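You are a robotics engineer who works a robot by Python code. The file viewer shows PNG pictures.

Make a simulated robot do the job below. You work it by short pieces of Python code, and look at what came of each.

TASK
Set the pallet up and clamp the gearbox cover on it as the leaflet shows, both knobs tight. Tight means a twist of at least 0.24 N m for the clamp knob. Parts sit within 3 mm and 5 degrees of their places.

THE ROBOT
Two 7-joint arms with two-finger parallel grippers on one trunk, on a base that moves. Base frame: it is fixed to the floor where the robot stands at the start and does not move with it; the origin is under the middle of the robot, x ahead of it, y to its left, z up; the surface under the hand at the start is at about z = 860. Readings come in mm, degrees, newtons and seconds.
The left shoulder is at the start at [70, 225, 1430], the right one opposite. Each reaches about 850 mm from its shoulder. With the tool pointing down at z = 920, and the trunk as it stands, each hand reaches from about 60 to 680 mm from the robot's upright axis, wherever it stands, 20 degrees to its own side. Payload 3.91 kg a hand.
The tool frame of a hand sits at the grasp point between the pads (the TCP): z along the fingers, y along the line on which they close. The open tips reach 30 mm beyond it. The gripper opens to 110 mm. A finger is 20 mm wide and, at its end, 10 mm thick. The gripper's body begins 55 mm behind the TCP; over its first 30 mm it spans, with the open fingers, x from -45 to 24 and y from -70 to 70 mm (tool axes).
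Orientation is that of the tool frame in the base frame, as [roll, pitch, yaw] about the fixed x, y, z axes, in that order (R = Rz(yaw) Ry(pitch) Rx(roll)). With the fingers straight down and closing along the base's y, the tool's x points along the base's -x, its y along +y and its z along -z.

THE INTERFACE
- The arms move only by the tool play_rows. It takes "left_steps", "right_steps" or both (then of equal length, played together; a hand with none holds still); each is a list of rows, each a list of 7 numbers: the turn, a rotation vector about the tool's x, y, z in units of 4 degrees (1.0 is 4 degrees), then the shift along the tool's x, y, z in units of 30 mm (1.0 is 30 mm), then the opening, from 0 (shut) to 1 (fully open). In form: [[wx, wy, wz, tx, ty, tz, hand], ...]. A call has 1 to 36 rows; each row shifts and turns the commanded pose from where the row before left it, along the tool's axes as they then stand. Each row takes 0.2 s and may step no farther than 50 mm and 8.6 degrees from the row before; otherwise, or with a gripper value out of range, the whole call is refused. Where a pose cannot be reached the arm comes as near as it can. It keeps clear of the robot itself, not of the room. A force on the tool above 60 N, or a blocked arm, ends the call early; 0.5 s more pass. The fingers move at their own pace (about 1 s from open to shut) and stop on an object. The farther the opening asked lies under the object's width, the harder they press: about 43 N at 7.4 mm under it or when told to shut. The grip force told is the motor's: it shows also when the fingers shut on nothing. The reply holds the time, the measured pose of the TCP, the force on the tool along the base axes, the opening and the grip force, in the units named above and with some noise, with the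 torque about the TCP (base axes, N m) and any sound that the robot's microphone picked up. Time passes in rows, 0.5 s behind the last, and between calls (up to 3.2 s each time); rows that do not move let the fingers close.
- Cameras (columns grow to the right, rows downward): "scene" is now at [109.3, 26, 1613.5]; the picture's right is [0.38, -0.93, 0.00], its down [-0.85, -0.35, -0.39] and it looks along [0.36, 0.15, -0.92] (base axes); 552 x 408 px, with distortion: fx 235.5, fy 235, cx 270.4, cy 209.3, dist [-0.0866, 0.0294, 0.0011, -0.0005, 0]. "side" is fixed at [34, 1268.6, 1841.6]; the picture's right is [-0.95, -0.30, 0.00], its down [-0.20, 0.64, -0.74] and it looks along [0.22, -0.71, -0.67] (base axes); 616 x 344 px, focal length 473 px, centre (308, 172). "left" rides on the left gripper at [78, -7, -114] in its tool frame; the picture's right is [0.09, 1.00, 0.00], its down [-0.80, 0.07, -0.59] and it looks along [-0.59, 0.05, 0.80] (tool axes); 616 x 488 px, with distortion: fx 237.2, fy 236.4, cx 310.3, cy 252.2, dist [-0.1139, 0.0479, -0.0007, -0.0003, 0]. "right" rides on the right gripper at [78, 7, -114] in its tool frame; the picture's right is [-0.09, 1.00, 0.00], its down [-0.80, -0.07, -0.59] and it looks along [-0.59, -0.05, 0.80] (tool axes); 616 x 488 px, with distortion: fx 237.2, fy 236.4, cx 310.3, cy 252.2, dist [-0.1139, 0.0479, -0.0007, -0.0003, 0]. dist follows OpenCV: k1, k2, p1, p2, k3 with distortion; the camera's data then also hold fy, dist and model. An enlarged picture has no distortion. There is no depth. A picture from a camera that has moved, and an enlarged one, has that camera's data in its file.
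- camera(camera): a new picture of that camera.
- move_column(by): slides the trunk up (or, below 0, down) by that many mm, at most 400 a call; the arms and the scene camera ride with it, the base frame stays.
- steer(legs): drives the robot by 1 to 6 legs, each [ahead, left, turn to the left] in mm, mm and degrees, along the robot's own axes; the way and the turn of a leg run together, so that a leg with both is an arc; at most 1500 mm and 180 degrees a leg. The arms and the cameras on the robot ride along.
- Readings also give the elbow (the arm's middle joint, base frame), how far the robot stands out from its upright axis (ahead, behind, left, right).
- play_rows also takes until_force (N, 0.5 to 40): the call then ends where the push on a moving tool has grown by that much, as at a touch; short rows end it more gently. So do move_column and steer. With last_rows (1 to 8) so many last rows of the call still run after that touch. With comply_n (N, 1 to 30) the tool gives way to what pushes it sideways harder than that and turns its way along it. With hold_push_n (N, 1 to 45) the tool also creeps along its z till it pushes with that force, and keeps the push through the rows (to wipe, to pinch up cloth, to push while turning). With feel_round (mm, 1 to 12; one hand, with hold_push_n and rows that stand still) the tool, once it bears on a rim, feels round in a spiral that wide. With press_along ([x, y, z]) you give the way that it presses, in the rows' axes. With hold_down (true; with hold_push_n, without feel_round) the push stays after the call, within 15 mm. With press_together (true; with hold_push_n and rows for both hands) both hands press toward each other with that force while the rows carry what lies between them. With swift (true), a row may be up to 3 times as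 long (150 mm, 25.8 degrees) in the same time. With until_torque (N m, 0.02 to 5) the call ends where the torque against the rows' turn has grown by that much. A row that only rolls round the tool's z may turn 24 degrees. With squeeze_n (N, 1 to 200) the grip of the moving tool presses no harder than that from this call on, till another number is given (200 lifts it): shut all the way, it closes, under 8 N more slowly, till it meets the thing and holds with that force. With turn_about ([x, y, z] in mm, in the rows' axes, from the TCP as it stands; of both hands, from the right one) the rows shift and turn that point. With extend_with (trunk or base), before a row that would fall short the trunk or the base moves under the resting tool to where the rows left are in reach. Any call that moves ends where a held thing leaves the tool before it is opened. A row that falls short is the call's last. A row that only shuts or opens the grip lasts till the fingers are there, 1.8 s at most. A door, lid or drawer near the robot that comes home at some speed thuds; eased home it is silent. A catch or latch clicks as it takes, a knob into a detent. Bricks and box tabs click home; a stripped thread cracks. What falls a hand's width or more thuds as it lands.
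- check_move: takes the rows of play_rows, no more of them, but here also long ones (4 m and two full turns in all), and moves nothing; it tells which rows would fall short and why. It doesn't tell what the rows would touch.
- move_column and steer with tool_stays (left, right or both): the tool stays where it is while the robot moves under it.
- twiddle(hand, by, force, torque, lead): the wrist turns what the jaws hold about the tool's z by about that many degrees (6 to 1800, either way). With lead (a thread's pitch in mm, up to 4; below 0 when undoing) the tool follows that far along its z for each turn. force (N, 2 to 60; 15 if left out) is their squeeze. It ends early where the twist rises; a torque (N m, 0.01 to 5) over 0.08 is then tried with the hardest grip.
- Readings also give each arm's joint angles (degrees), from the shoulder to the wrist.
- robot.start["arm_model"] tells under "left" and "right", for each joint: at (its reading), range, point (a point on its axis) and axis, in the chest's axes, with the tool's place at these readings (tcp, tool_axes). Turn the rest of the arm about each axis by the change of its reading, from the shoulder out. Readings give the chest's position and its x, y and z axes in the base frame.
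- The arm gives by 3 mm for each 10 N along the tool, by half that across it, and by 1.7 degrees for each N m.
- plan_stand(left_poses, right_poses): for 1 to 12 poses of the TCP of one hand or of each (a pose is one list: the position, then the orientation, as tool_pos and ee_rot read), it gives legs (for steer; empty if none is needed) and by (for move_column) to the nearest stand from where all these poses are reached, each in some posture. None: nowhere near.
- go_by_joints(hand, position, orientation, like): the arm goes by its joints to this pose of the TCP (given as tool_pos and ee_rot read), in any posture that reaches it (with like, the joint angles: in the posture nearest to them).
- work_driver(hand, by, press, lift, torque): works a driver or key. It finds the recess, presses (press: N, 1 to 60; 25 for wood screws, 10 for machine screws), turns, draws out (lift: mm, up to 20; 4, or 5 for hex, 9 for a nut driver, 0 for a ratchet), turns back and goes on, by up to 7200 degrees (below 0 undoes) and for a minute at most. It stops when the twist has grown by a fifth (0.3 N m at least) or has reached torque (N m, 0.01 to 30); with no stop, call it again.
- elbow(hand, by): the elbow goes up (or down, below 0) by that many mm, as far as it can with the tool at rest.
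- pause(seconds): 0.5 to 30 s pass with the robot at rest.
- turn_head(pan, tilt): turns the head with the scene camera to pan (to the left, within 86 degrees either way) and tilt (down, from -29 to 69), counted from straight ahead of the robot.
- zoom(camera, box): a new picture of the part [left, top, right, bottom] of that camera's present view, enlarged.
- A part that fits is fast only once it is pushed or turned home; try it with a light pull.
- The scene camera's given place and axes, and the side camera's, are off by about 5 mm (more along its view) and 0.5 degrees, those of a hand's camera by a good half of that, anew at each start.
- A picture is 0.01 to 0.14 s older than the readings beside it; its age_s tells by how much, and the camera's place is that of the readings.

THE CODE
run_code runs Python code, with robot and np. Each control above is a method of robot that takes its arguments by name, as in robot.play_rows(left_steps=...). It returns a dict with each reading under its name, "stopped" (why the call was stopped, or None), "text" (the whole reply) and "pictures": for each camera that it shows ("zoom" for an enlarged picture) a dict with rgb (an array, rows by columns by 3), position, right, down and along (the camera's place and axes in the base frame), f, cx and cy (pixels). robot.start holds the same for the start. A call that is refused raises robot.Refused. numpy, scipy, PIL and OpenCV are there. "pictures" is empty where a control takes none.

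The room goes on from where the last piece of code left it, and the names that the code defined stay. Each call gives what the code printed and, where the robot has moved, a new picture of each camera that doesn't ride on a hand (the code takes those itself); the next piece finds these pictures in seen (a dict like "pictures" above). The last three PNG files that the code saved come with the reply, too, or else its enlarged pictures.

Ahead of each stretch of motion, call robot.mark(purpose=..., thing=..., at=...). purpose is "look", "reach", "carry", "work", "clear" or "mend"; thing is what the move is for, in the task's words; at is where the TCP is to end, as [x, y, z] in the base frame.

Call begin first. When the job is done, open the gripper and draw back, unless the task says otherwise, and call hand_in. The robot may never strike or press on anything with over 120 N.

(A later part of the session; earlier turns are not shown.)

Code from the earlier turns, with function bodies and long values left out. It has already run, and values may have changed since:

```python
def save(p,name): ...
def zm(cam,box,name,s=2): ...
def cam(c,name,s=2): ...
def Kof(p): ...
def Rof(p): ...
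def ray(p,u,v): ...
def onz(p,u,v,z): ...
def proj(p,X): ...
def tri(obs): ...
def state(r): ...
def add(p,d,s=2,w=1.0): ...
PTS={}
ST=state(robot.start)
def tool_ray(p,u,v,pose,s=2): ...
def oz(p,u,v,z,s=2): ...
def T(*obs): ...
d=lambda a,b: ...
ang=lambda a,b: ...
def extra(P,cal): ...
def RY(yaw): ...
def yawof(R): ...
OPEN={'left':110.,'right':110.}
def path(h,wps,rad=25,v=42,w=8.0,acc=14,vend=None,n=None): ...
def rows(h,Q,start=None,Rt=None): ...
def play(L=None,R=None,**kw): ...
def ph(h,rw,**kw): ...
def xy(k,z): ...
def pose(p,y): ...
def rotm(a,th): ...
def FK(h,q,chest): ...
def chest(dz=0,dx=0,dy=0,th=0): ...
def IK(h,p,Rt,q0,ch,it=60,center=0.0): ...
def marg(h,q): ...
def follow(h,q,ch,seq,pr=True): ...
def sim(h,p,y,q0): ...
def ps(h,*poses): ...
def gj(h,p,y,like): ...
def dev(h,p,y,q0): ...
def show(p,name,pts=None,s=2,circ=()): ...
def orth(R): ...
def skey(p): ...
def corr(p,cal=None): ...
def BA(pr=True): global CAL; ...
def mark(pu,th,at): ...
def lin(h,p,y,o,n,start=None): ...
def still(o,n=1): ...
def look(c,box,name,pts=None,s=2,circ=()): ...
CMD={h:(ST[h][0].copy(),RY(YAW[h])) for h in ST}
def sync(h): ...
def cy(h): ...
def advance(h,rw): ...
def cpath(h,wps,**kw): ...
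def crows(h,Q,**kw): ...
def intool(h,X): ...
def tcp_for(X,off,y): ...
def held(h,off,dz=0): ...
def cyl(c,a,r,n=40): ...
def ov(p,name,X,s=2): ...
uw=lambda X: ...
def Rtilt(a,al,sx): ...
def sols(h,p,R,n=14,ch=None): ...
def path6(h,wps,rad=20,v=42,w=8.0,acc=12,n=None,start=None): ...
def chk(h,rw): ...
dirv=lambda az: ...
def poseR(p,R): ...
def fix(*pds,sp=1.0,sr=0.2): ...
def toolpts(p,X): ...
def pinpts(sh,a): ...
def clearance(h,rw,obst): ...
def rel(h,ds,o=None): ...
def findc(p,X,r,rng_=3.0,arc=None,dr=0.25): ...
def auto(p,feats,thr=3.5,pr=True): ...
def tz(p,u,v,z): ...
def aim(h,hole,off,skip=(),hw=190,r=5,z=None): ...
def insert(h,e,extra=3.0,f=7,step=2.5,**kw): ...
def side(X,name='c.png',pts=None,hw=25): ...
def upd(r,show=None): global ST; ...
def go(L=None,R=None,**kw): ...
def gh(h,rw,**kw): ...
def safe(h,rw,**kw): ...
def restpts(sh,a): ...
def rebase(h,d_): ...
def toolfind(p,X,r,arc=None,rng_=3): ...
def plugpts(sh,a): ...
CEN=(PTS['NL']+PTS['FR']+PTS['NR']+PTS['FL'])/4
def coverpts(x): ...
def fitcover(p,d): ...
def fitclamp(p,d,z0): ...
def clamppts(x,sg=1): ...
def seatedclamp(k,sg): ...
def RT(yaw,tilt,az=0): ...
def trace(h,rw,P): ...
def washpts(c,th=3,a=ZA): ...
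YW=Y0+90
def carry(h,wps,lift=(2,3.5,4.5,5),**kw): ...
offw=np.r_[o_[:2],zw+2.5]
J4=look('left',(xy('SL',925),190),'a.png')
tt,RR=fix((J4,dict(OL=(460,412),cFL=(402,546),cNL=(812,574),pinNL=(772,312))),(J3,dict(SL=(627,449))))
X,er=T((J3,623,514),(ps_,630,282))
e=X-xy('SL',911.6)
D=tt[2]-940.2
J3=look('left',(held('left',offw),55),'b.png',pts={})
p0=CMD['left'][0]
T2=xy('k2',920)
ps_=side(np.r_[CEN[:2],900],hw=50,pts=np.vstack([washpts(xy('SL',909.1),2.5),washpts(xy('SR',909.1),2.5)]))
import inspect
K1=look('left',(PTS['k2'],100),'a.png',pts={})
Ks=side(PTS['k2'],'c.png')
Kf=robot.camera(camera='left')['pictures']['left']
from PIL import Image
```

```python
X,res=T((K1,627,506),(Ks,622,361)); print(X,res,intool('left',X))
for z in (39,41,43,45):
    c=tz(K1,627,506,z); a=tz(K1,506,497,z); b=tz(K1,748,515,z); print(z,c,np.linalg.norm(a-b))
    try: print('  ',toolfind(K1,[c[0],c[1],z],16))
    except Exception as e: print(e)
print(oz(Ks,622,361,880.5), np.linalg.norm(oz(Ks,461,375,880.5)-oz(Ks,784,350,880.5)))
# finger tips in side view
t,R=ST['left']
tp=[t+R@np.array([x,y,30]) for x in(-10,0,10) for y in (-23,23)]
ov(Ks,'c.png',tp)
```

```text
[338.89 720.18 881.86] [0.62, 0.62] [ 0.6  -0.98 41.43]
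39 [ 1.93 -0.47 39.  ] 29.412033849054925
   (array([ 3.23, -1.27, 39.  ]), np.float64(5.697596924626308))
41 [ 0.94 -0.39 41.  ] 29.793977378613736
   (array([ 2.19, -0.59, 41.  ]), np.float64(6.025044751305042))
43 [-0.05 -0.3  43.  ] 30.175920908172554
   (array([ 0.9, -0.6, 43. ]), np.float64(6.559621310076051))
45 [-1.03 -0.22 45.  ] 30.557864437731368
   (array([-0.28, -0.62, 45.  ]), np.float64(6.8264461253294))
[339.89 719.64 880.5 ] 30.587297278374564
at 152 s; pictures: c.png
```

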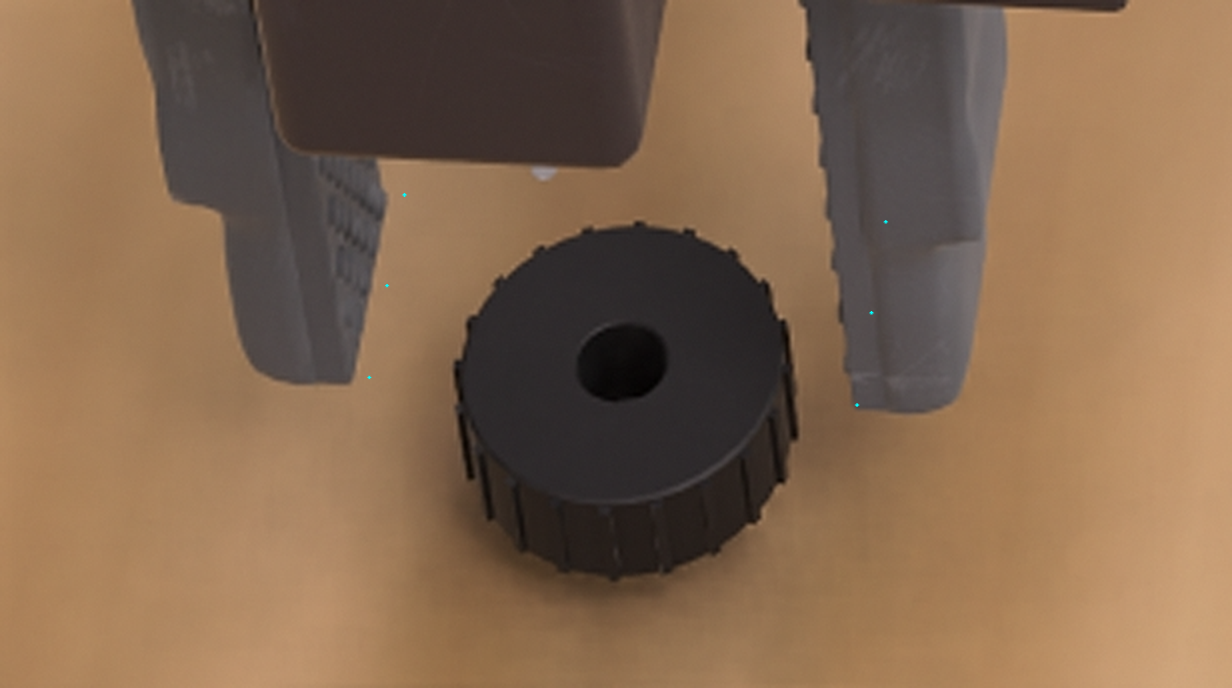

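```python
t,R=CMD['left']; tgt=t+R@np.array([0.3,-0.2,29.0])
mark('reach','clamp knob',tgt)
rw=path6('left',[(tgt,YW,42)],acc=8)+still(0,1)
r=safe('left',rw)
K2=look('left',(PTS['k2'],100),'a.png',pts={})
Ks2=side(PTS['k2'],'c.png')
```

```text
5 every row is in reach [440.41 382.7  462.47]
t 154.1 left [339.9 720.6 892.6] yaw 104.0 lean [-0.07 -0.12] F [0.1, 0.2, -0.3] T [0.01, -0.01, -0.03] w 30.3 42.9 q [32.0, 37.1, 56.1, 25.9, 27.3, -70.6, 14.8] chest z 1400.9
   left joints allow a turn about the tool's z of : [250.0, -170.0]
  err left [-0.01  0.78  1.6 ]
given mount [  77.64   -7.81 -114.08]
at 154 s; pictures: scene, side, a.png, c.png
```

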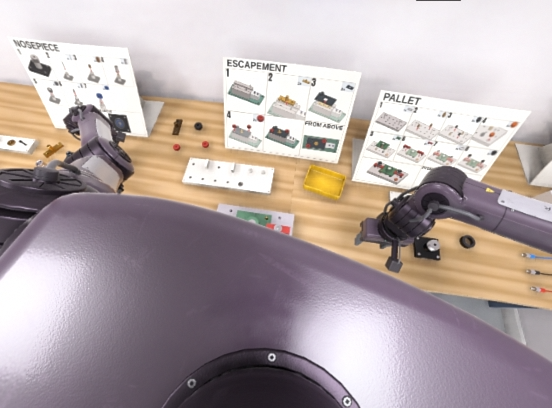

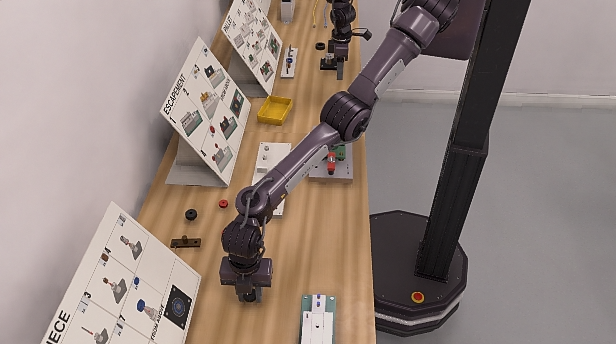

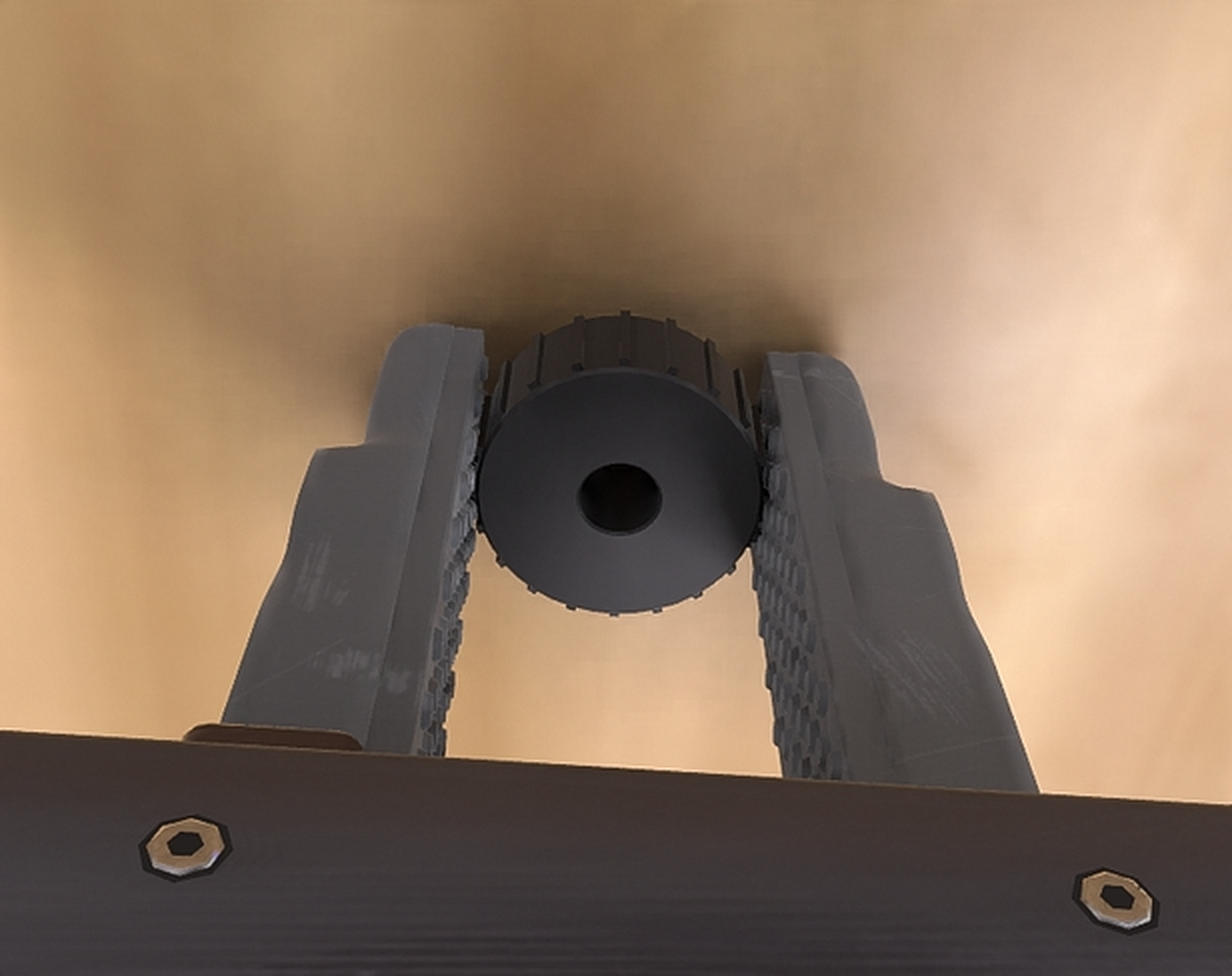

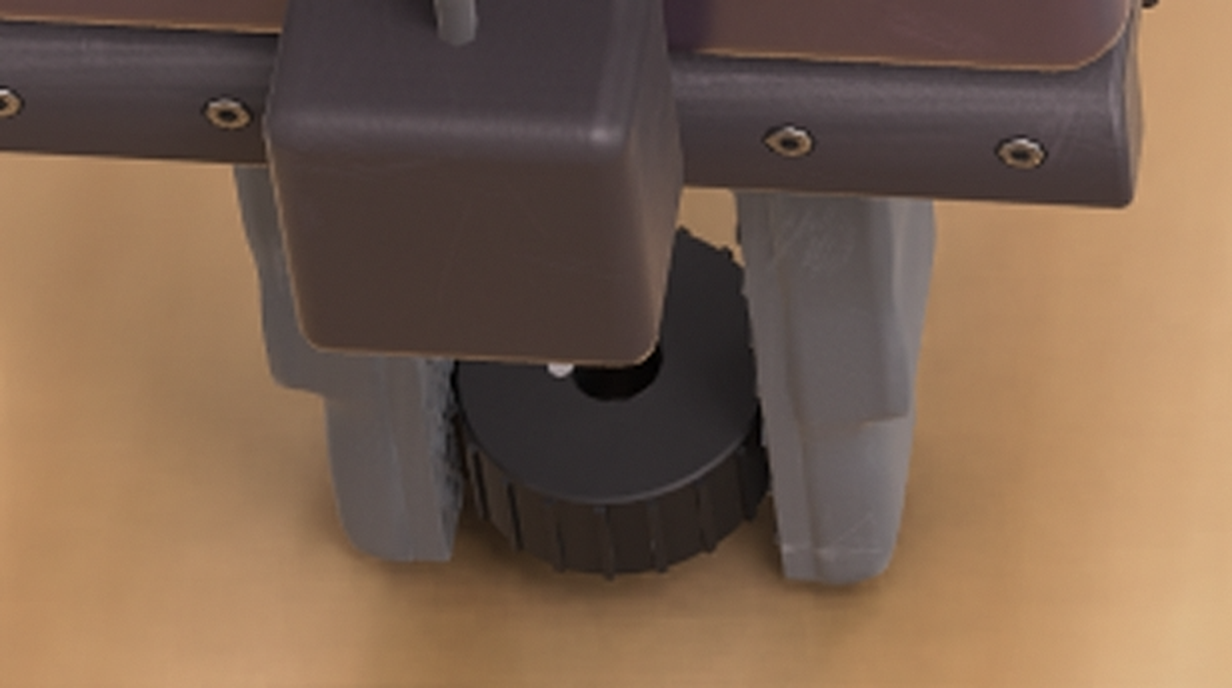

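```python
for z in (10,11,12,13,14):
    c=tz(K2,620,499,z); a=tz(K2,481,487,z); b=tz(K2,760,511,z); print(z,c,np.linalg.norm(a-b), toolfind(K2,[c[0],c[1],z],15), toolfind(K2,[c[0],c[1],z],4.3))
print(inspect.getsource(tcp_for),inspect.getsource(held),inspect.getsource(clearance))
```

```text
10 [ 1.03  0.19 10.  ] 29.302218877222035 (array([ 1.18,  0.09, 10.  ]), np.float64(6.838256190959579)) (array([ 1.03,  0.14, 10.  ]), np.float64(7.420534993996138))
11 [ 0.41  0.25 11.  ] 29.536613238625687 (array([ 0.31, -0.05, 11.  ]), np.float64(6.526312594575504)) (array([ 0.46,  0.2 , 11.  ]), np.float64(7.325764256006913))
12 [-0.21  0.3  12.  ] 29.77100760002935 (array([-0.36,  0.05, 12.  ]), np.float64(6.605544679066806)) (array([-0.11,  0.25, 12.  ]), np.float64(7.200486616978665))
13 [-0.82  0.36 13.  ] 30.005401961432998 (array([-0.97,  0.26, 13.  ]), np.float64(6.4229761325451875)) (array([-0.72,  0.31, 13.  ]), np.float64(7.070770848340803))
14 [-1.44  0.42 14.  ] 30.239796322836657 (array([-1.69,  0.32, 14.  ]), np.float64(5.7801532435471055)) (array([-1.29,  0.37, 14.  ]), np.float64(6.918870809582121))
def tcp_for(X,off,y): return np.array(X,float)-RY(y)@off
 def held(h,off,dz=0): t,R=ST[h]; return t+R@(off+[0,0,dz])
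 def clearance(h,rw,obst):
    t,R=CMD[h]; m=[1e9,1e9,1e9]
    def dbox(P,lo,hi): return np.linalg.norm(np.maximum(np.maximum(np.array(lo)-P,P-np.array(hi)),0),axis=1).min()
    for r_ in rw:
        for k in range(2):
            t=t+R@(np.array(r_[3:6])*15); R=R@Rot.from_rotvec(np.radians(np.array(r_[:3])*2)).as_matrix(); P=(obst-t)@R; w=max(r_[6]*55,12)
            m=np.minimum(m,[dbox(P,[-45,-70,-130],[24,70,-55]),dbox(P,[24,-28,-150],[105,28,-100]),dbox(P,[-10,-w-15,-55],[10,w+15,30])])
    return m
at 154 s; pictures: none, as the robot has not moved
```

```python
rebase('left',np.array([0,0,1.3]))
KOFF=np.array([-0.2,0.1,34.5])
tg=tcp_for([*PTS['SL'][:2],929],KOFF,YW); t=CMD['left'][0]
mark('carry','clamp knob',tg)
rw=carry('left',[([t[0],t[1],982],YW,0),([tg[0],tg[1],982],YW,0),(tg,YW,0)],rad=[35,14],v=38,acc=9)
r=safe('left',rw)
K3=look('left',(PTS['SL'],170),'a.png',pts={})
Ks3=side(PTS['SL']+[0,0,5],'c.png')
```

```text
25 every row is in reach [ 94.5  141.56   9.5 ]
t 160.0 left [276.5 239.3 962.7] yaw 104.0 lean [-0. -0.] F [1.1, -0.2, -0.4] T [-0.04, -0.02, 0.02] w 30.3 42.7 q [-29.7, 15.8, -14.4, 127.7, 51.9, -97.7, 72.7] chest z 1400.1
   left_mean force : [-0.12, 0.09, -0.25]
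   right_mean force : [0.23, 0.02, 0.07]
   left joints allow a turn about the tool's z of : [80.0, -110.0]
  err left [ 0.16 -0.18 -0.8 ]
given mount [  77.97   -8.9  -114.3 ]
at 160 s; pictures: scene, side, a.png, c.png
```

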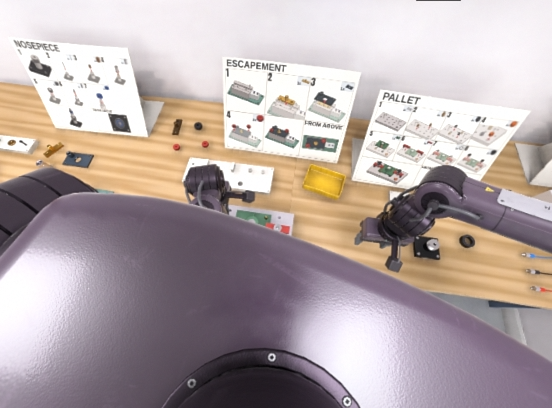

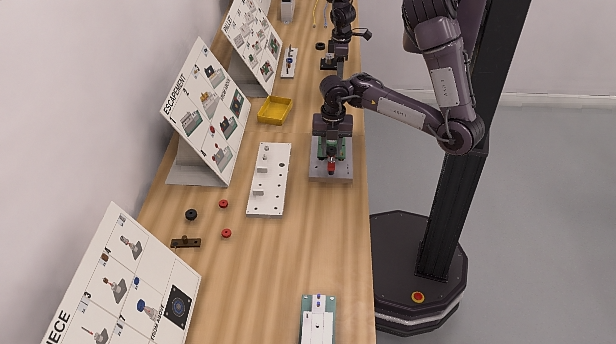

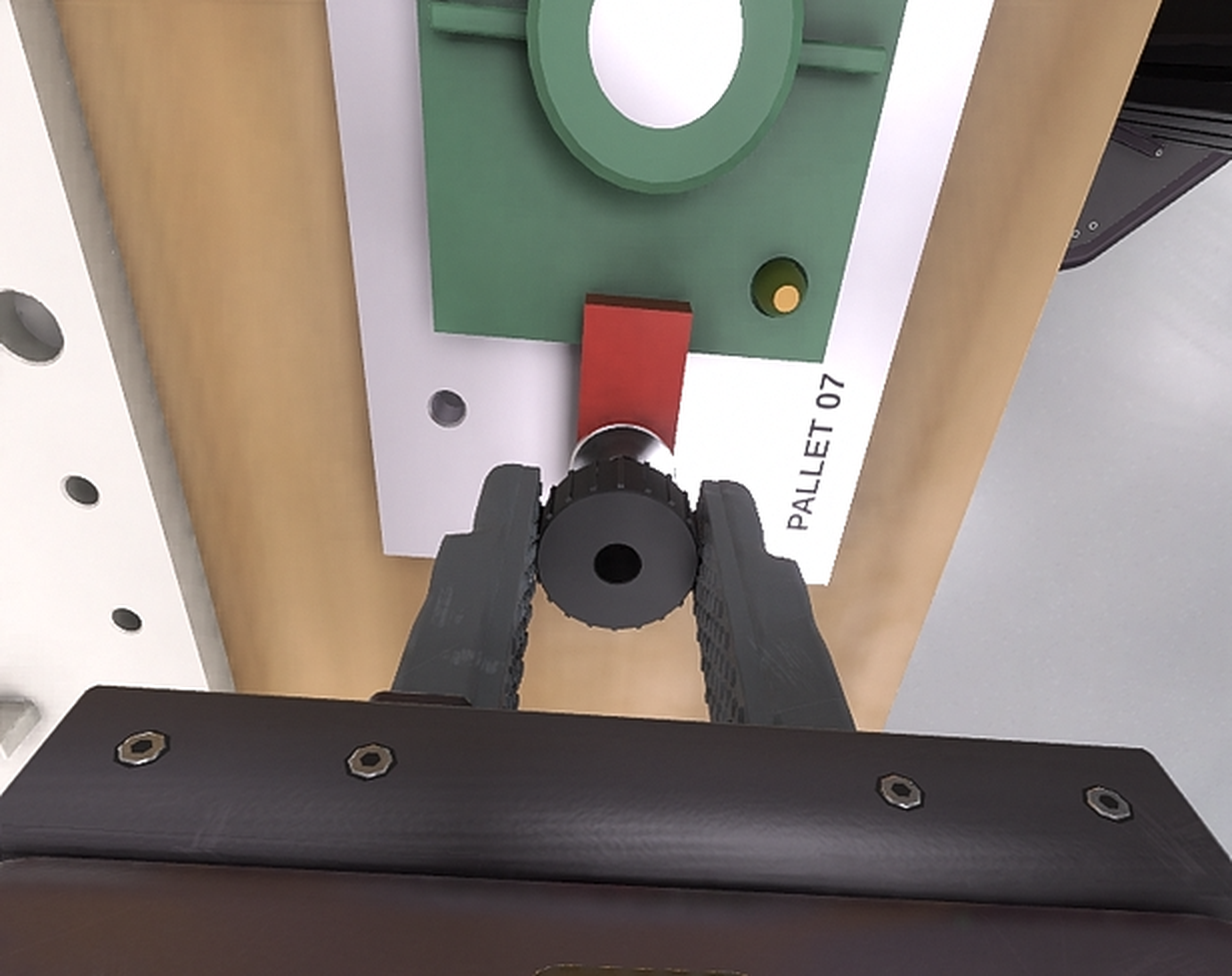

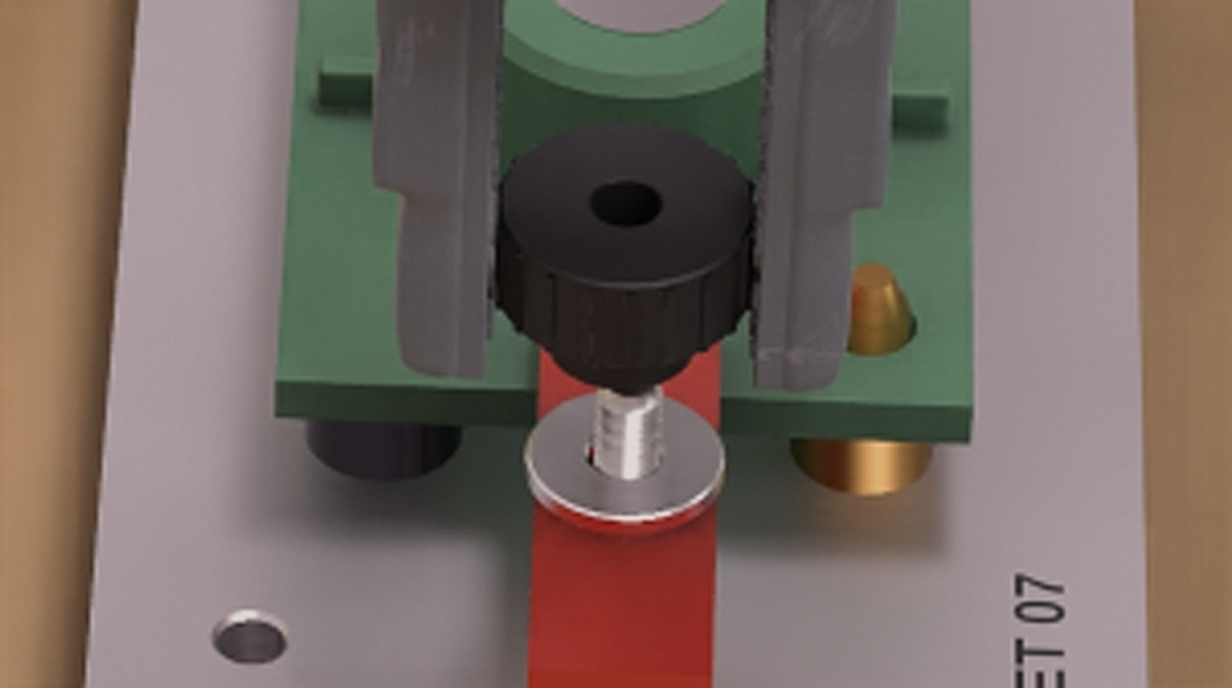

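```python
for n in ['OL','cFL','cNL','pinNL']: print(n,PTS[n],proj(corr(K3),PTS[n])*2-.5)
tt,RR=fix((K3,{'OL':(447,408),'cFL':(384,554),'cNL':(829,585),'pinNL':(786,298)}))
print(tt,np.degrees(RR[:2,2]))
X,res=T((K3,618,564),(Ks3,625,203)); print('top',X,res,RR.T@(X-tt), X-PTS['SL'])
print(tz(K3,618,564,12))
ov(Ks3,'c.png',[PTS['OL'],PTS['pinNL'],PTS['SL']]+list(np.array([*PTS['SL'][:2],911.6])+4*np.c_[np.cos(np.arange(0,6.28,.3)),np.sin(np.arange(0,6.28,.3)),np.zeros(21)]))
```

```text
OL [319.82 250.95 880.19] [[440.11 406.15]]
cFL [328.13 299.61 880.2 ] [[377.51 552.43]]
cNL [202.12 267.49 880.19] [[823.02 582.45]]
pinNL [256.83 193.64 908.1 ] [[780.96 294.91]]
bias [ 1.33 -0.16  0.15  0.   -0.19 -0.08] res px [-0.64  0.47 -0.52  0.11 -1.07 -0.73  1.06 -0.12]
[277.83 239.14 962.85] [0.19 0.  ]
top [277.81 239.06 951.7 ] [0.3, 0.3] [ 0.06  0.07 11.16] [ 1.62 -0.59 27.58]
[-0.46  0.41 12.  ]
at 160 s; pictures: c.png
```

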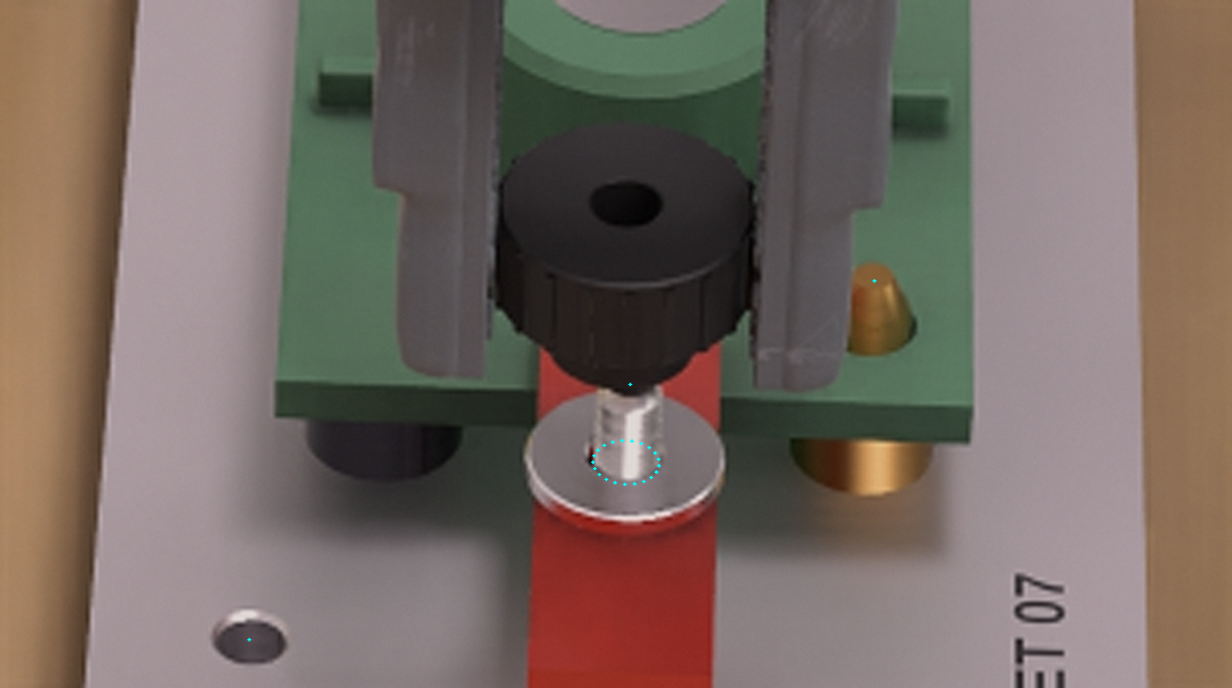

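```python
mark('carry','clamp knob',[276.2,239.6,955])
r=insert('left',np.array([1.45,-0.5,5.0]),extra=6,f=4,step=2.0)
K4=look('left',(PTS['SL'],170),'a.png',pts={})
Ks4=side(PTS['SL']+[0,0,5],'c.png')
print(r['text'])
```

```text
t 161.5 left [274.7 241.3 951. ] yaw 104.0 lean [ 0.02 -0.1 ] F [1.7, -1.1, 1.1] T [-0.03, -0.05, -0.02] w 30.3 42.5 q [-30.5, 13.2, -13.4, 126.2, 52.3, -95.4, 70.1] chest z 1400.1
   left joints allow a turn about the tool's z of : [200.0, -110.0]
  err left [-0.19  1.32 -1.5 ]
went down 11.700000000000045 of 5.0
given mount [  77.69   -7.37 -114.36]
time_s: 161.5
left_tool_pos: [274.7, 241.3, 951.0]
left_ee_rot: [180.0, -0.1, -76.0]
left_ft_force: [1.7, -1.1, 1.1]
left_ft_torque: [-0.03, -0.05, -0.02]
left_width: 30.3
left_finger_force: 42.5
left_joint angles: [-30.5, 13.2, -13.4, 126.2, 52.3, -95.4, 70.1]
left_elbow: [-62.4, 287.9, 1137.6]
right_tool_pos: [355.8, -170.5, 982.6]
right_ee_rot: [-180.0, -0.1, -165.8]
right_ft_force: [-0.2, 0.6, -0.4]
right_ft_torque: [0.01, 0.0, 0.0]
right_width: 59.6
right_finger_force: 0.0
right_joint angles: [81.5, 45.5, -112.2, 115.7, -66.5, -17.4, 143.5]
right_elbow: [289.5, -426.3, 1360.6]
left joints allow a turn about the tool's z of: [200.0, -110.0]
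trunk travel left (down, up): [-896.0, 44.0]
robot x, y, heading: [1.1, 4.4, 0.1]
stands out: [438.0, 265.0, 352.0, 500.0]
chest position: [3.6, -0.1, 1400.1]
chest axes: [[1.0, -0.0001, -0.0027], [0.0001, 1.0, 0.0003], [0.0027, -0.0003, 1.0]]
head pan, tilt: [22.3, 67.1]
at 162 s; pictures: scene, side, a.png, c.png
```

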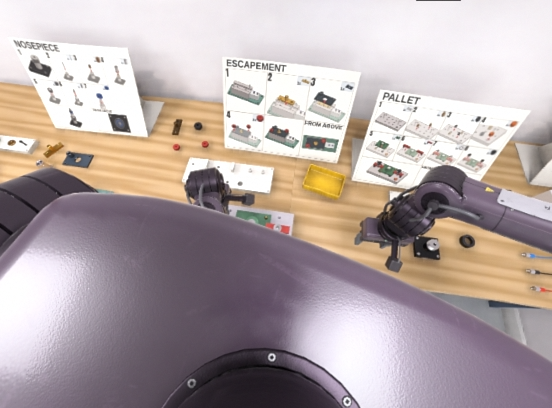

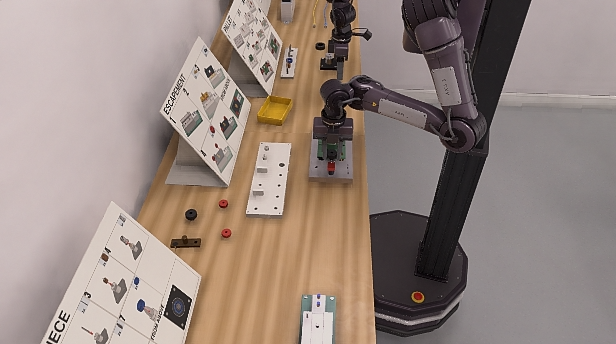

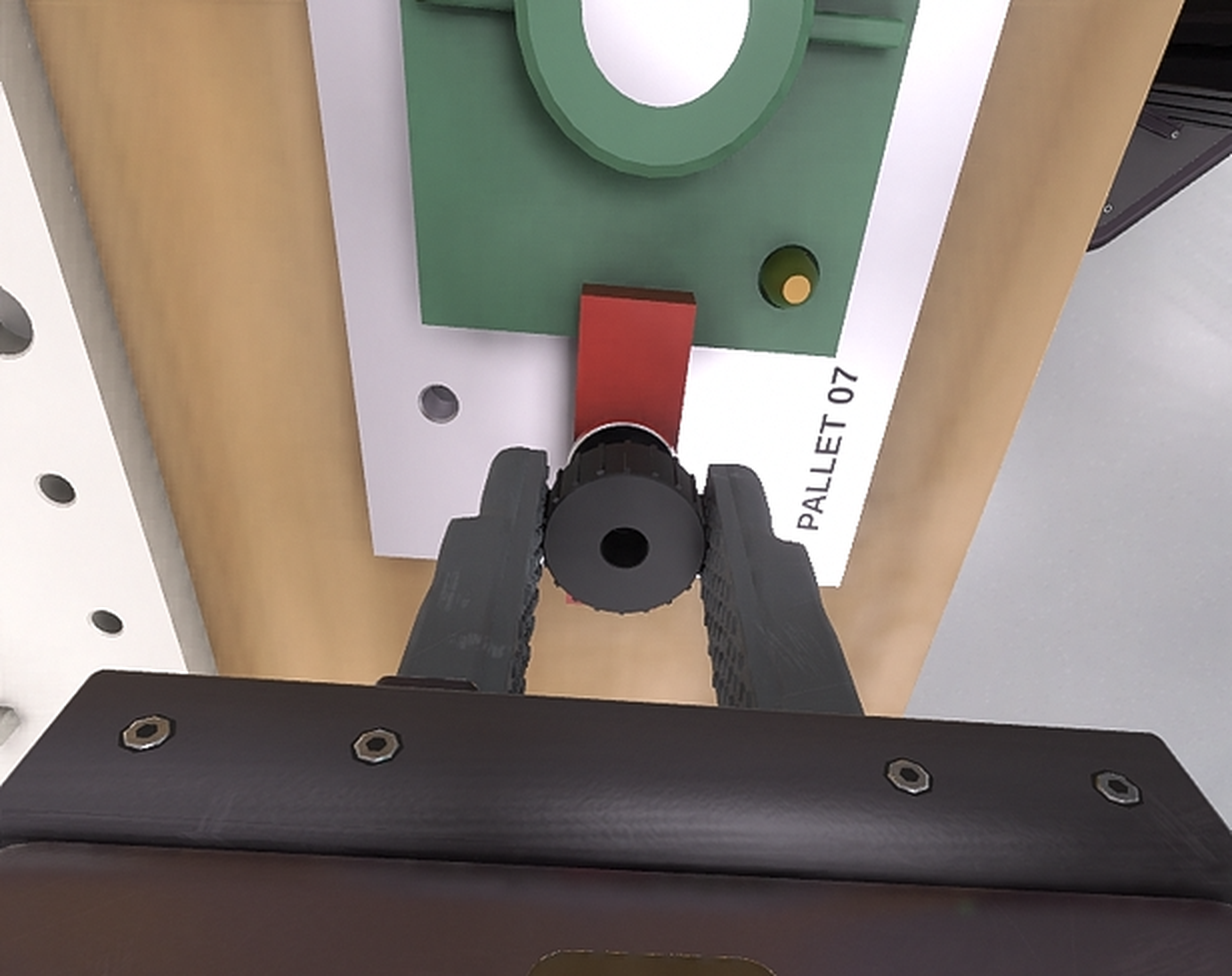

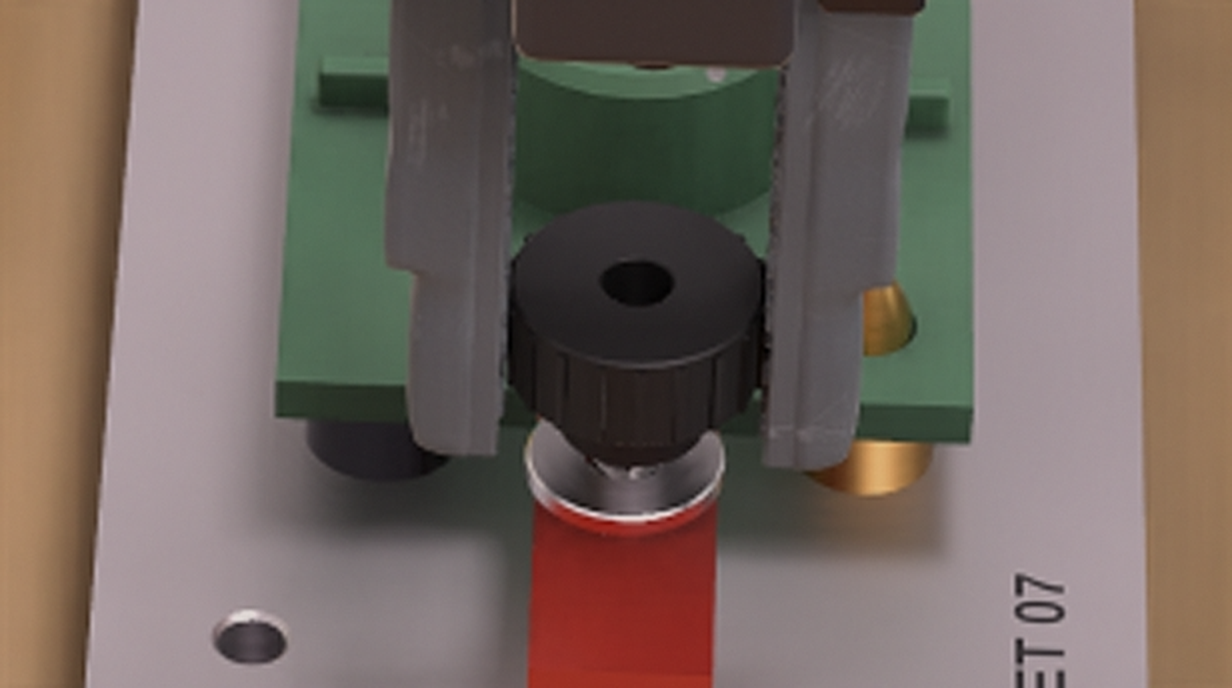

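```python
tt,RR=fix((K4,{'OL':(438,403),'cFL':(374,555),'cNL':(839,587),'pinNL':(796,289)}))
print(tt,np.degrees(RR[:2,2]))
X,res=T((K4,625,547),(Ks4,637,283)); print('top',X,res,RR.T@(X-tt), X-PTS['SL'])
print(tz(K4,625,547,11.2))
```

```text
bias [ 1.1  -1.34  0.72 -0.02 -0.16 -0.03] res px [-0.74  0.57 -1.06  0.06 -0.05 -0.64  1.09 -0.44]
[275.8  239.96 951.72] [ 0.18 -0.11]
top [275.75 239.79 940.33] [0.2, 0.2] [ 0.12  0.12 11.39] [-0.44  0.14 16.22]
[ 0.23  0.31 11.2 ]
at 162 s; pictures: none, as the robot has not moved
```

```python
mark('carry','clamp knob',[276.2,239.6,949])
r=insert('left',np.array([-0.35,0.15,5.0]),extra=1,f=3,step=1.25)
K5=look('left',(PTS['SL'],170),'a.png',pts={})
Ks5=side(PTS['SL']+[0,0,5],'c.png')
print(r['text'])
```

```text
t 162.6 left [274.6 240.5 951.4] yaw 104.0 lean [-0. -0.] F [0.6, -1.7, -2.4] T [-0.03, -0.03, -0.01] w 30.3 42.9 q [-30.5, 13.1, -13.4, 126.1, 52.3, -95.2, 70.0] chest z 1400.1
STOPPED: stopped in row 3 (left hand): the force on the tool changed by as much as was asked; the commanded pose now lies on the row's line, as far along as the tool got
   left joints allow a turn about the tool's z of : [200.0, -110.0]
  err left [-0.64  0.67  4.9 ]
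went down -0.39999999999997726 of 5.0
given mount [  77.9    -7.79 -114.1 ]
time_s: 162.6
left_tool_pos: [274.6, 240.5, 951.4]
left_ee_rot: [180.0, 0.0, -76.0]
left_ft_force: [0.6, -1.7, -2.4]
left_ft_torque: [-0.03, -0.03, -0.01]
left_width: 30.3
left_finger_force: 42.9
left_joint angles: [-30.5, 13.1, -13.4, 126.1, 52.3, -95.2, 70.0]
left_elbow: [-60.4, 285.4, 1138.7]
right_tool_pos: [355.9, -170.6, 982.6]
right_ee_rot: [-180.0, -0.1, -165.8]
right_ft_force: [-0.7, 0.0, -0.4]
right_ft_torque: [0.02, 0.0, 0.01]
right_width: 59.6
right_finger_force: 0.0
right_joint angles: [81.5, 45.6, -112.2, 115.7, -66.5, -17.4, 143.5]
right_elbow: [289.5, -426.3, 1360.6]
left joints allow a turn about the tool's z of: [200.0, -110.0]
trunk travel left (down, up): [-896.0, 44.0]
robot x, y, heading: [1.1, 4.4, 0.1]
stands out: [438.0, 265.0, 351.0, 500.0]
chest position: [3.7, -0.1, 1400.1]
chest axes: [[1.0, 0.0, -0.0028], [0.0, 1.0, 0.0003], [0.0028, -0.0003, 1.0]]
head pan, tilt: [22.3, 67.1]
stopped in row 3 (left hand): the force on the tool changed by as much as was asked; the commanded pose now lies on the row's line, as far along as the tool got
at 163 s; pictures: scene, side, a.png, c.png
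```

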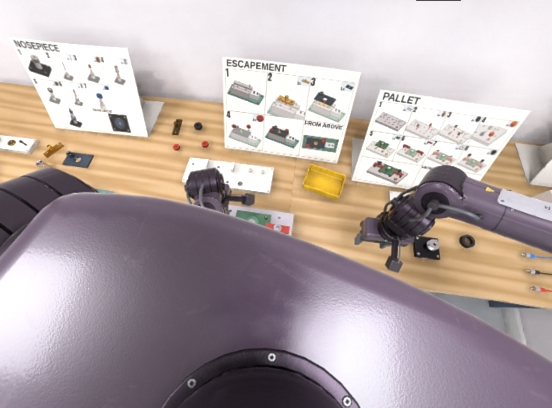

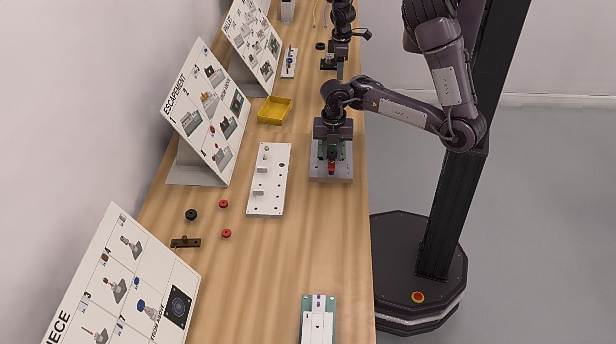

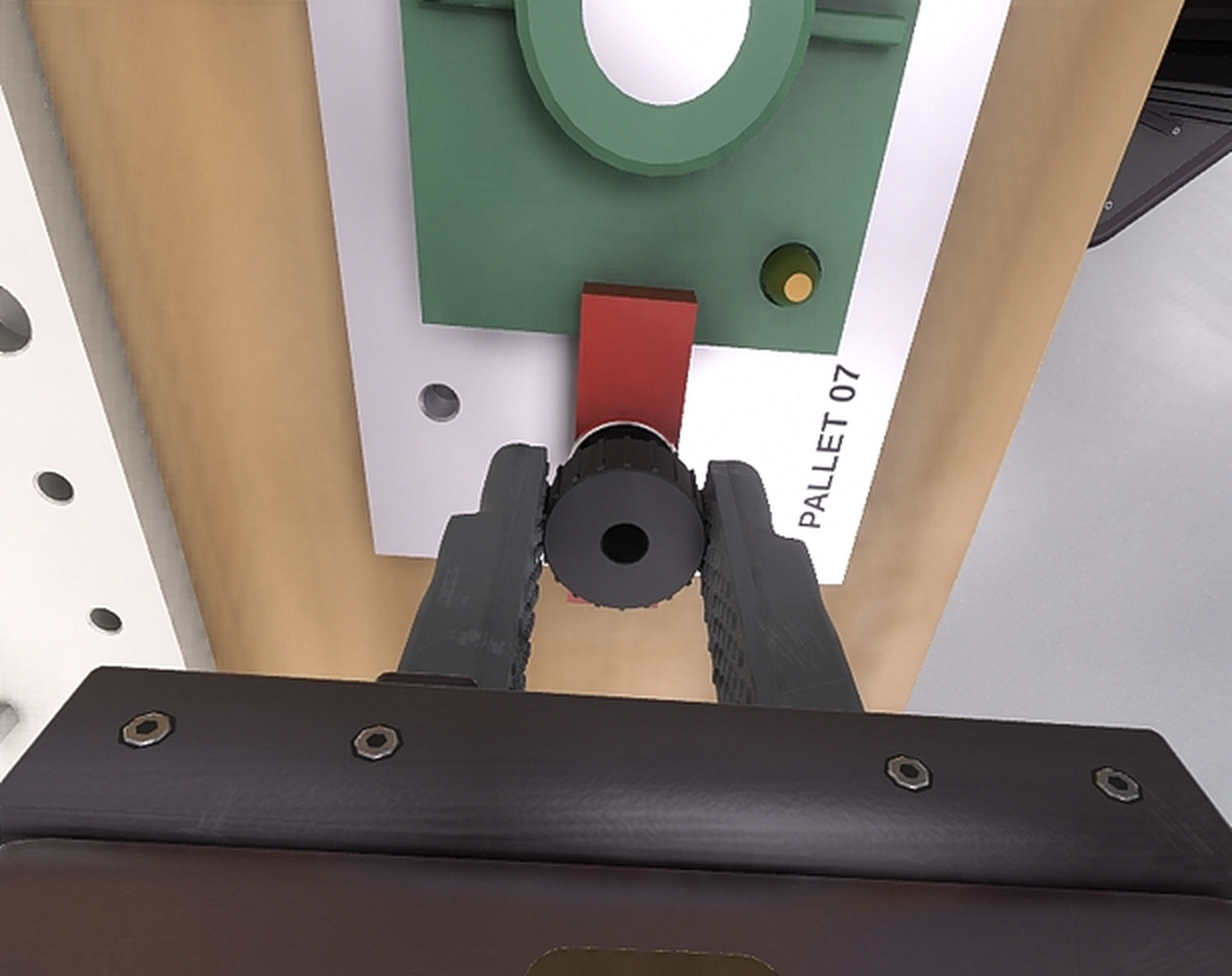

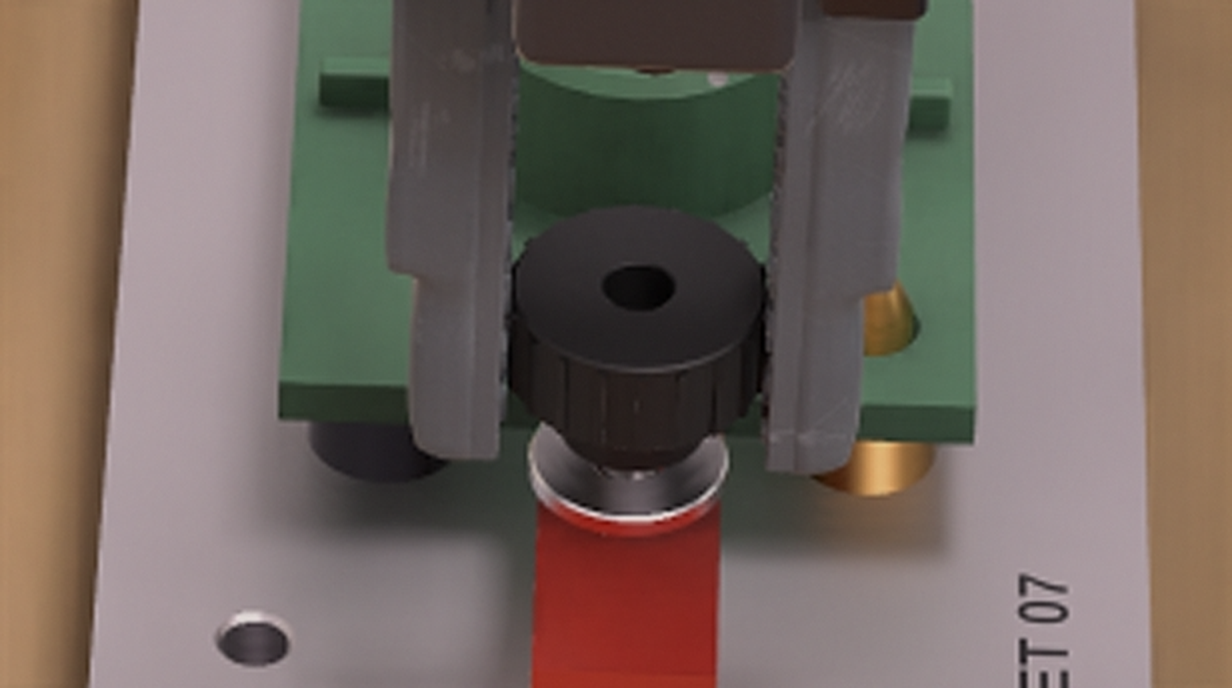

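```python
mark('work','clamp knob',[276.2,239.6,946])
r=robot.twiddle(hand='left',by=720,torque=0.33,lead=1.25)
upd(r,['left']); sync('left'); OPEN['left']=r['left_width']
print(r['text'])
K6=look('left',(PTS['SL'],170),'a.png',pts={})
Ks6=side(PTS['SL']+[0,0,5],'c.png')
```

```text
t 228.9 left [275.1 240.  950. ] yaw -74.9 lean [0.53 0.35] F [-0.5, 0.1, 0.5] T [-0.02, -0.03, 0.01] w 108.2 0.1 q [-35.7, -1.2, 2.2, 128.0, 2.9, -91.7, -80.3] chest z 1400.3
   left_mean force : [-0.14, 0.35, -0.59]
   right_mean force : [-0.26, -0.31, 0.07]
   fingers rolled : 480.0
   strokes : 7
time_s: 228.9
left_tool_pos: [275.1, 240.0, 950.0]
left_ee_rot: [179.4, -0.2, 105.1]
left_ft_force: [-0.5, 0.1, 0.5]
left_mean force: [-0.14, 0.35, -0.59]
left_ft_torque: [-0.02, -0.03, 0.01]
left_width: 108.2
left_finger_force: 0.1
left_joint angles: [-35.7, -1.2, 2.2, 128.0, 2.9, -91.7, -80.3]
left_elbow: [-87.9, 220.5, 1147.3]
right_tool_pos: [355.7, -170.7, 982.6]
right_ee_rot: [-180.0, -0.1, -165.8]
right_ft_force: [-0.7, -1.2, -0.4]
right_mean force: [-0.26, -0.31, 0.07]
right_ft_torque: [-0.01, -0.01, 0.02]
right_width: 59.6
right_finger_force: 0.1
right_joint angles: [81.5, 45.5, -112.2, 115.6, -66.4, -17.4, 143.4]
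right_elbow: [289.5, -426.3, 1360.6]
trunk travel left (down, up): [-896.0, 44.0]
robot x, y, heading: [1.1, 4.4, 0.1]
stands out: [437.0, 265.0, 339.0, 500.0]
chest position: [3.1, -0.3, 1400.3]
chest axes: [[1.0, 0.0, -0.0023], [0.0, 1.0, 0.0004], [0.0023, -0.0004, 1.0]]
head pan, tilt: [22.3, 67.1]
fingers rolled: 480.0
strokes: 7
given mount [  79.05   -6.29 -112.8 ]
at 229 s; pictures: scene, side, a.png, c.png
```

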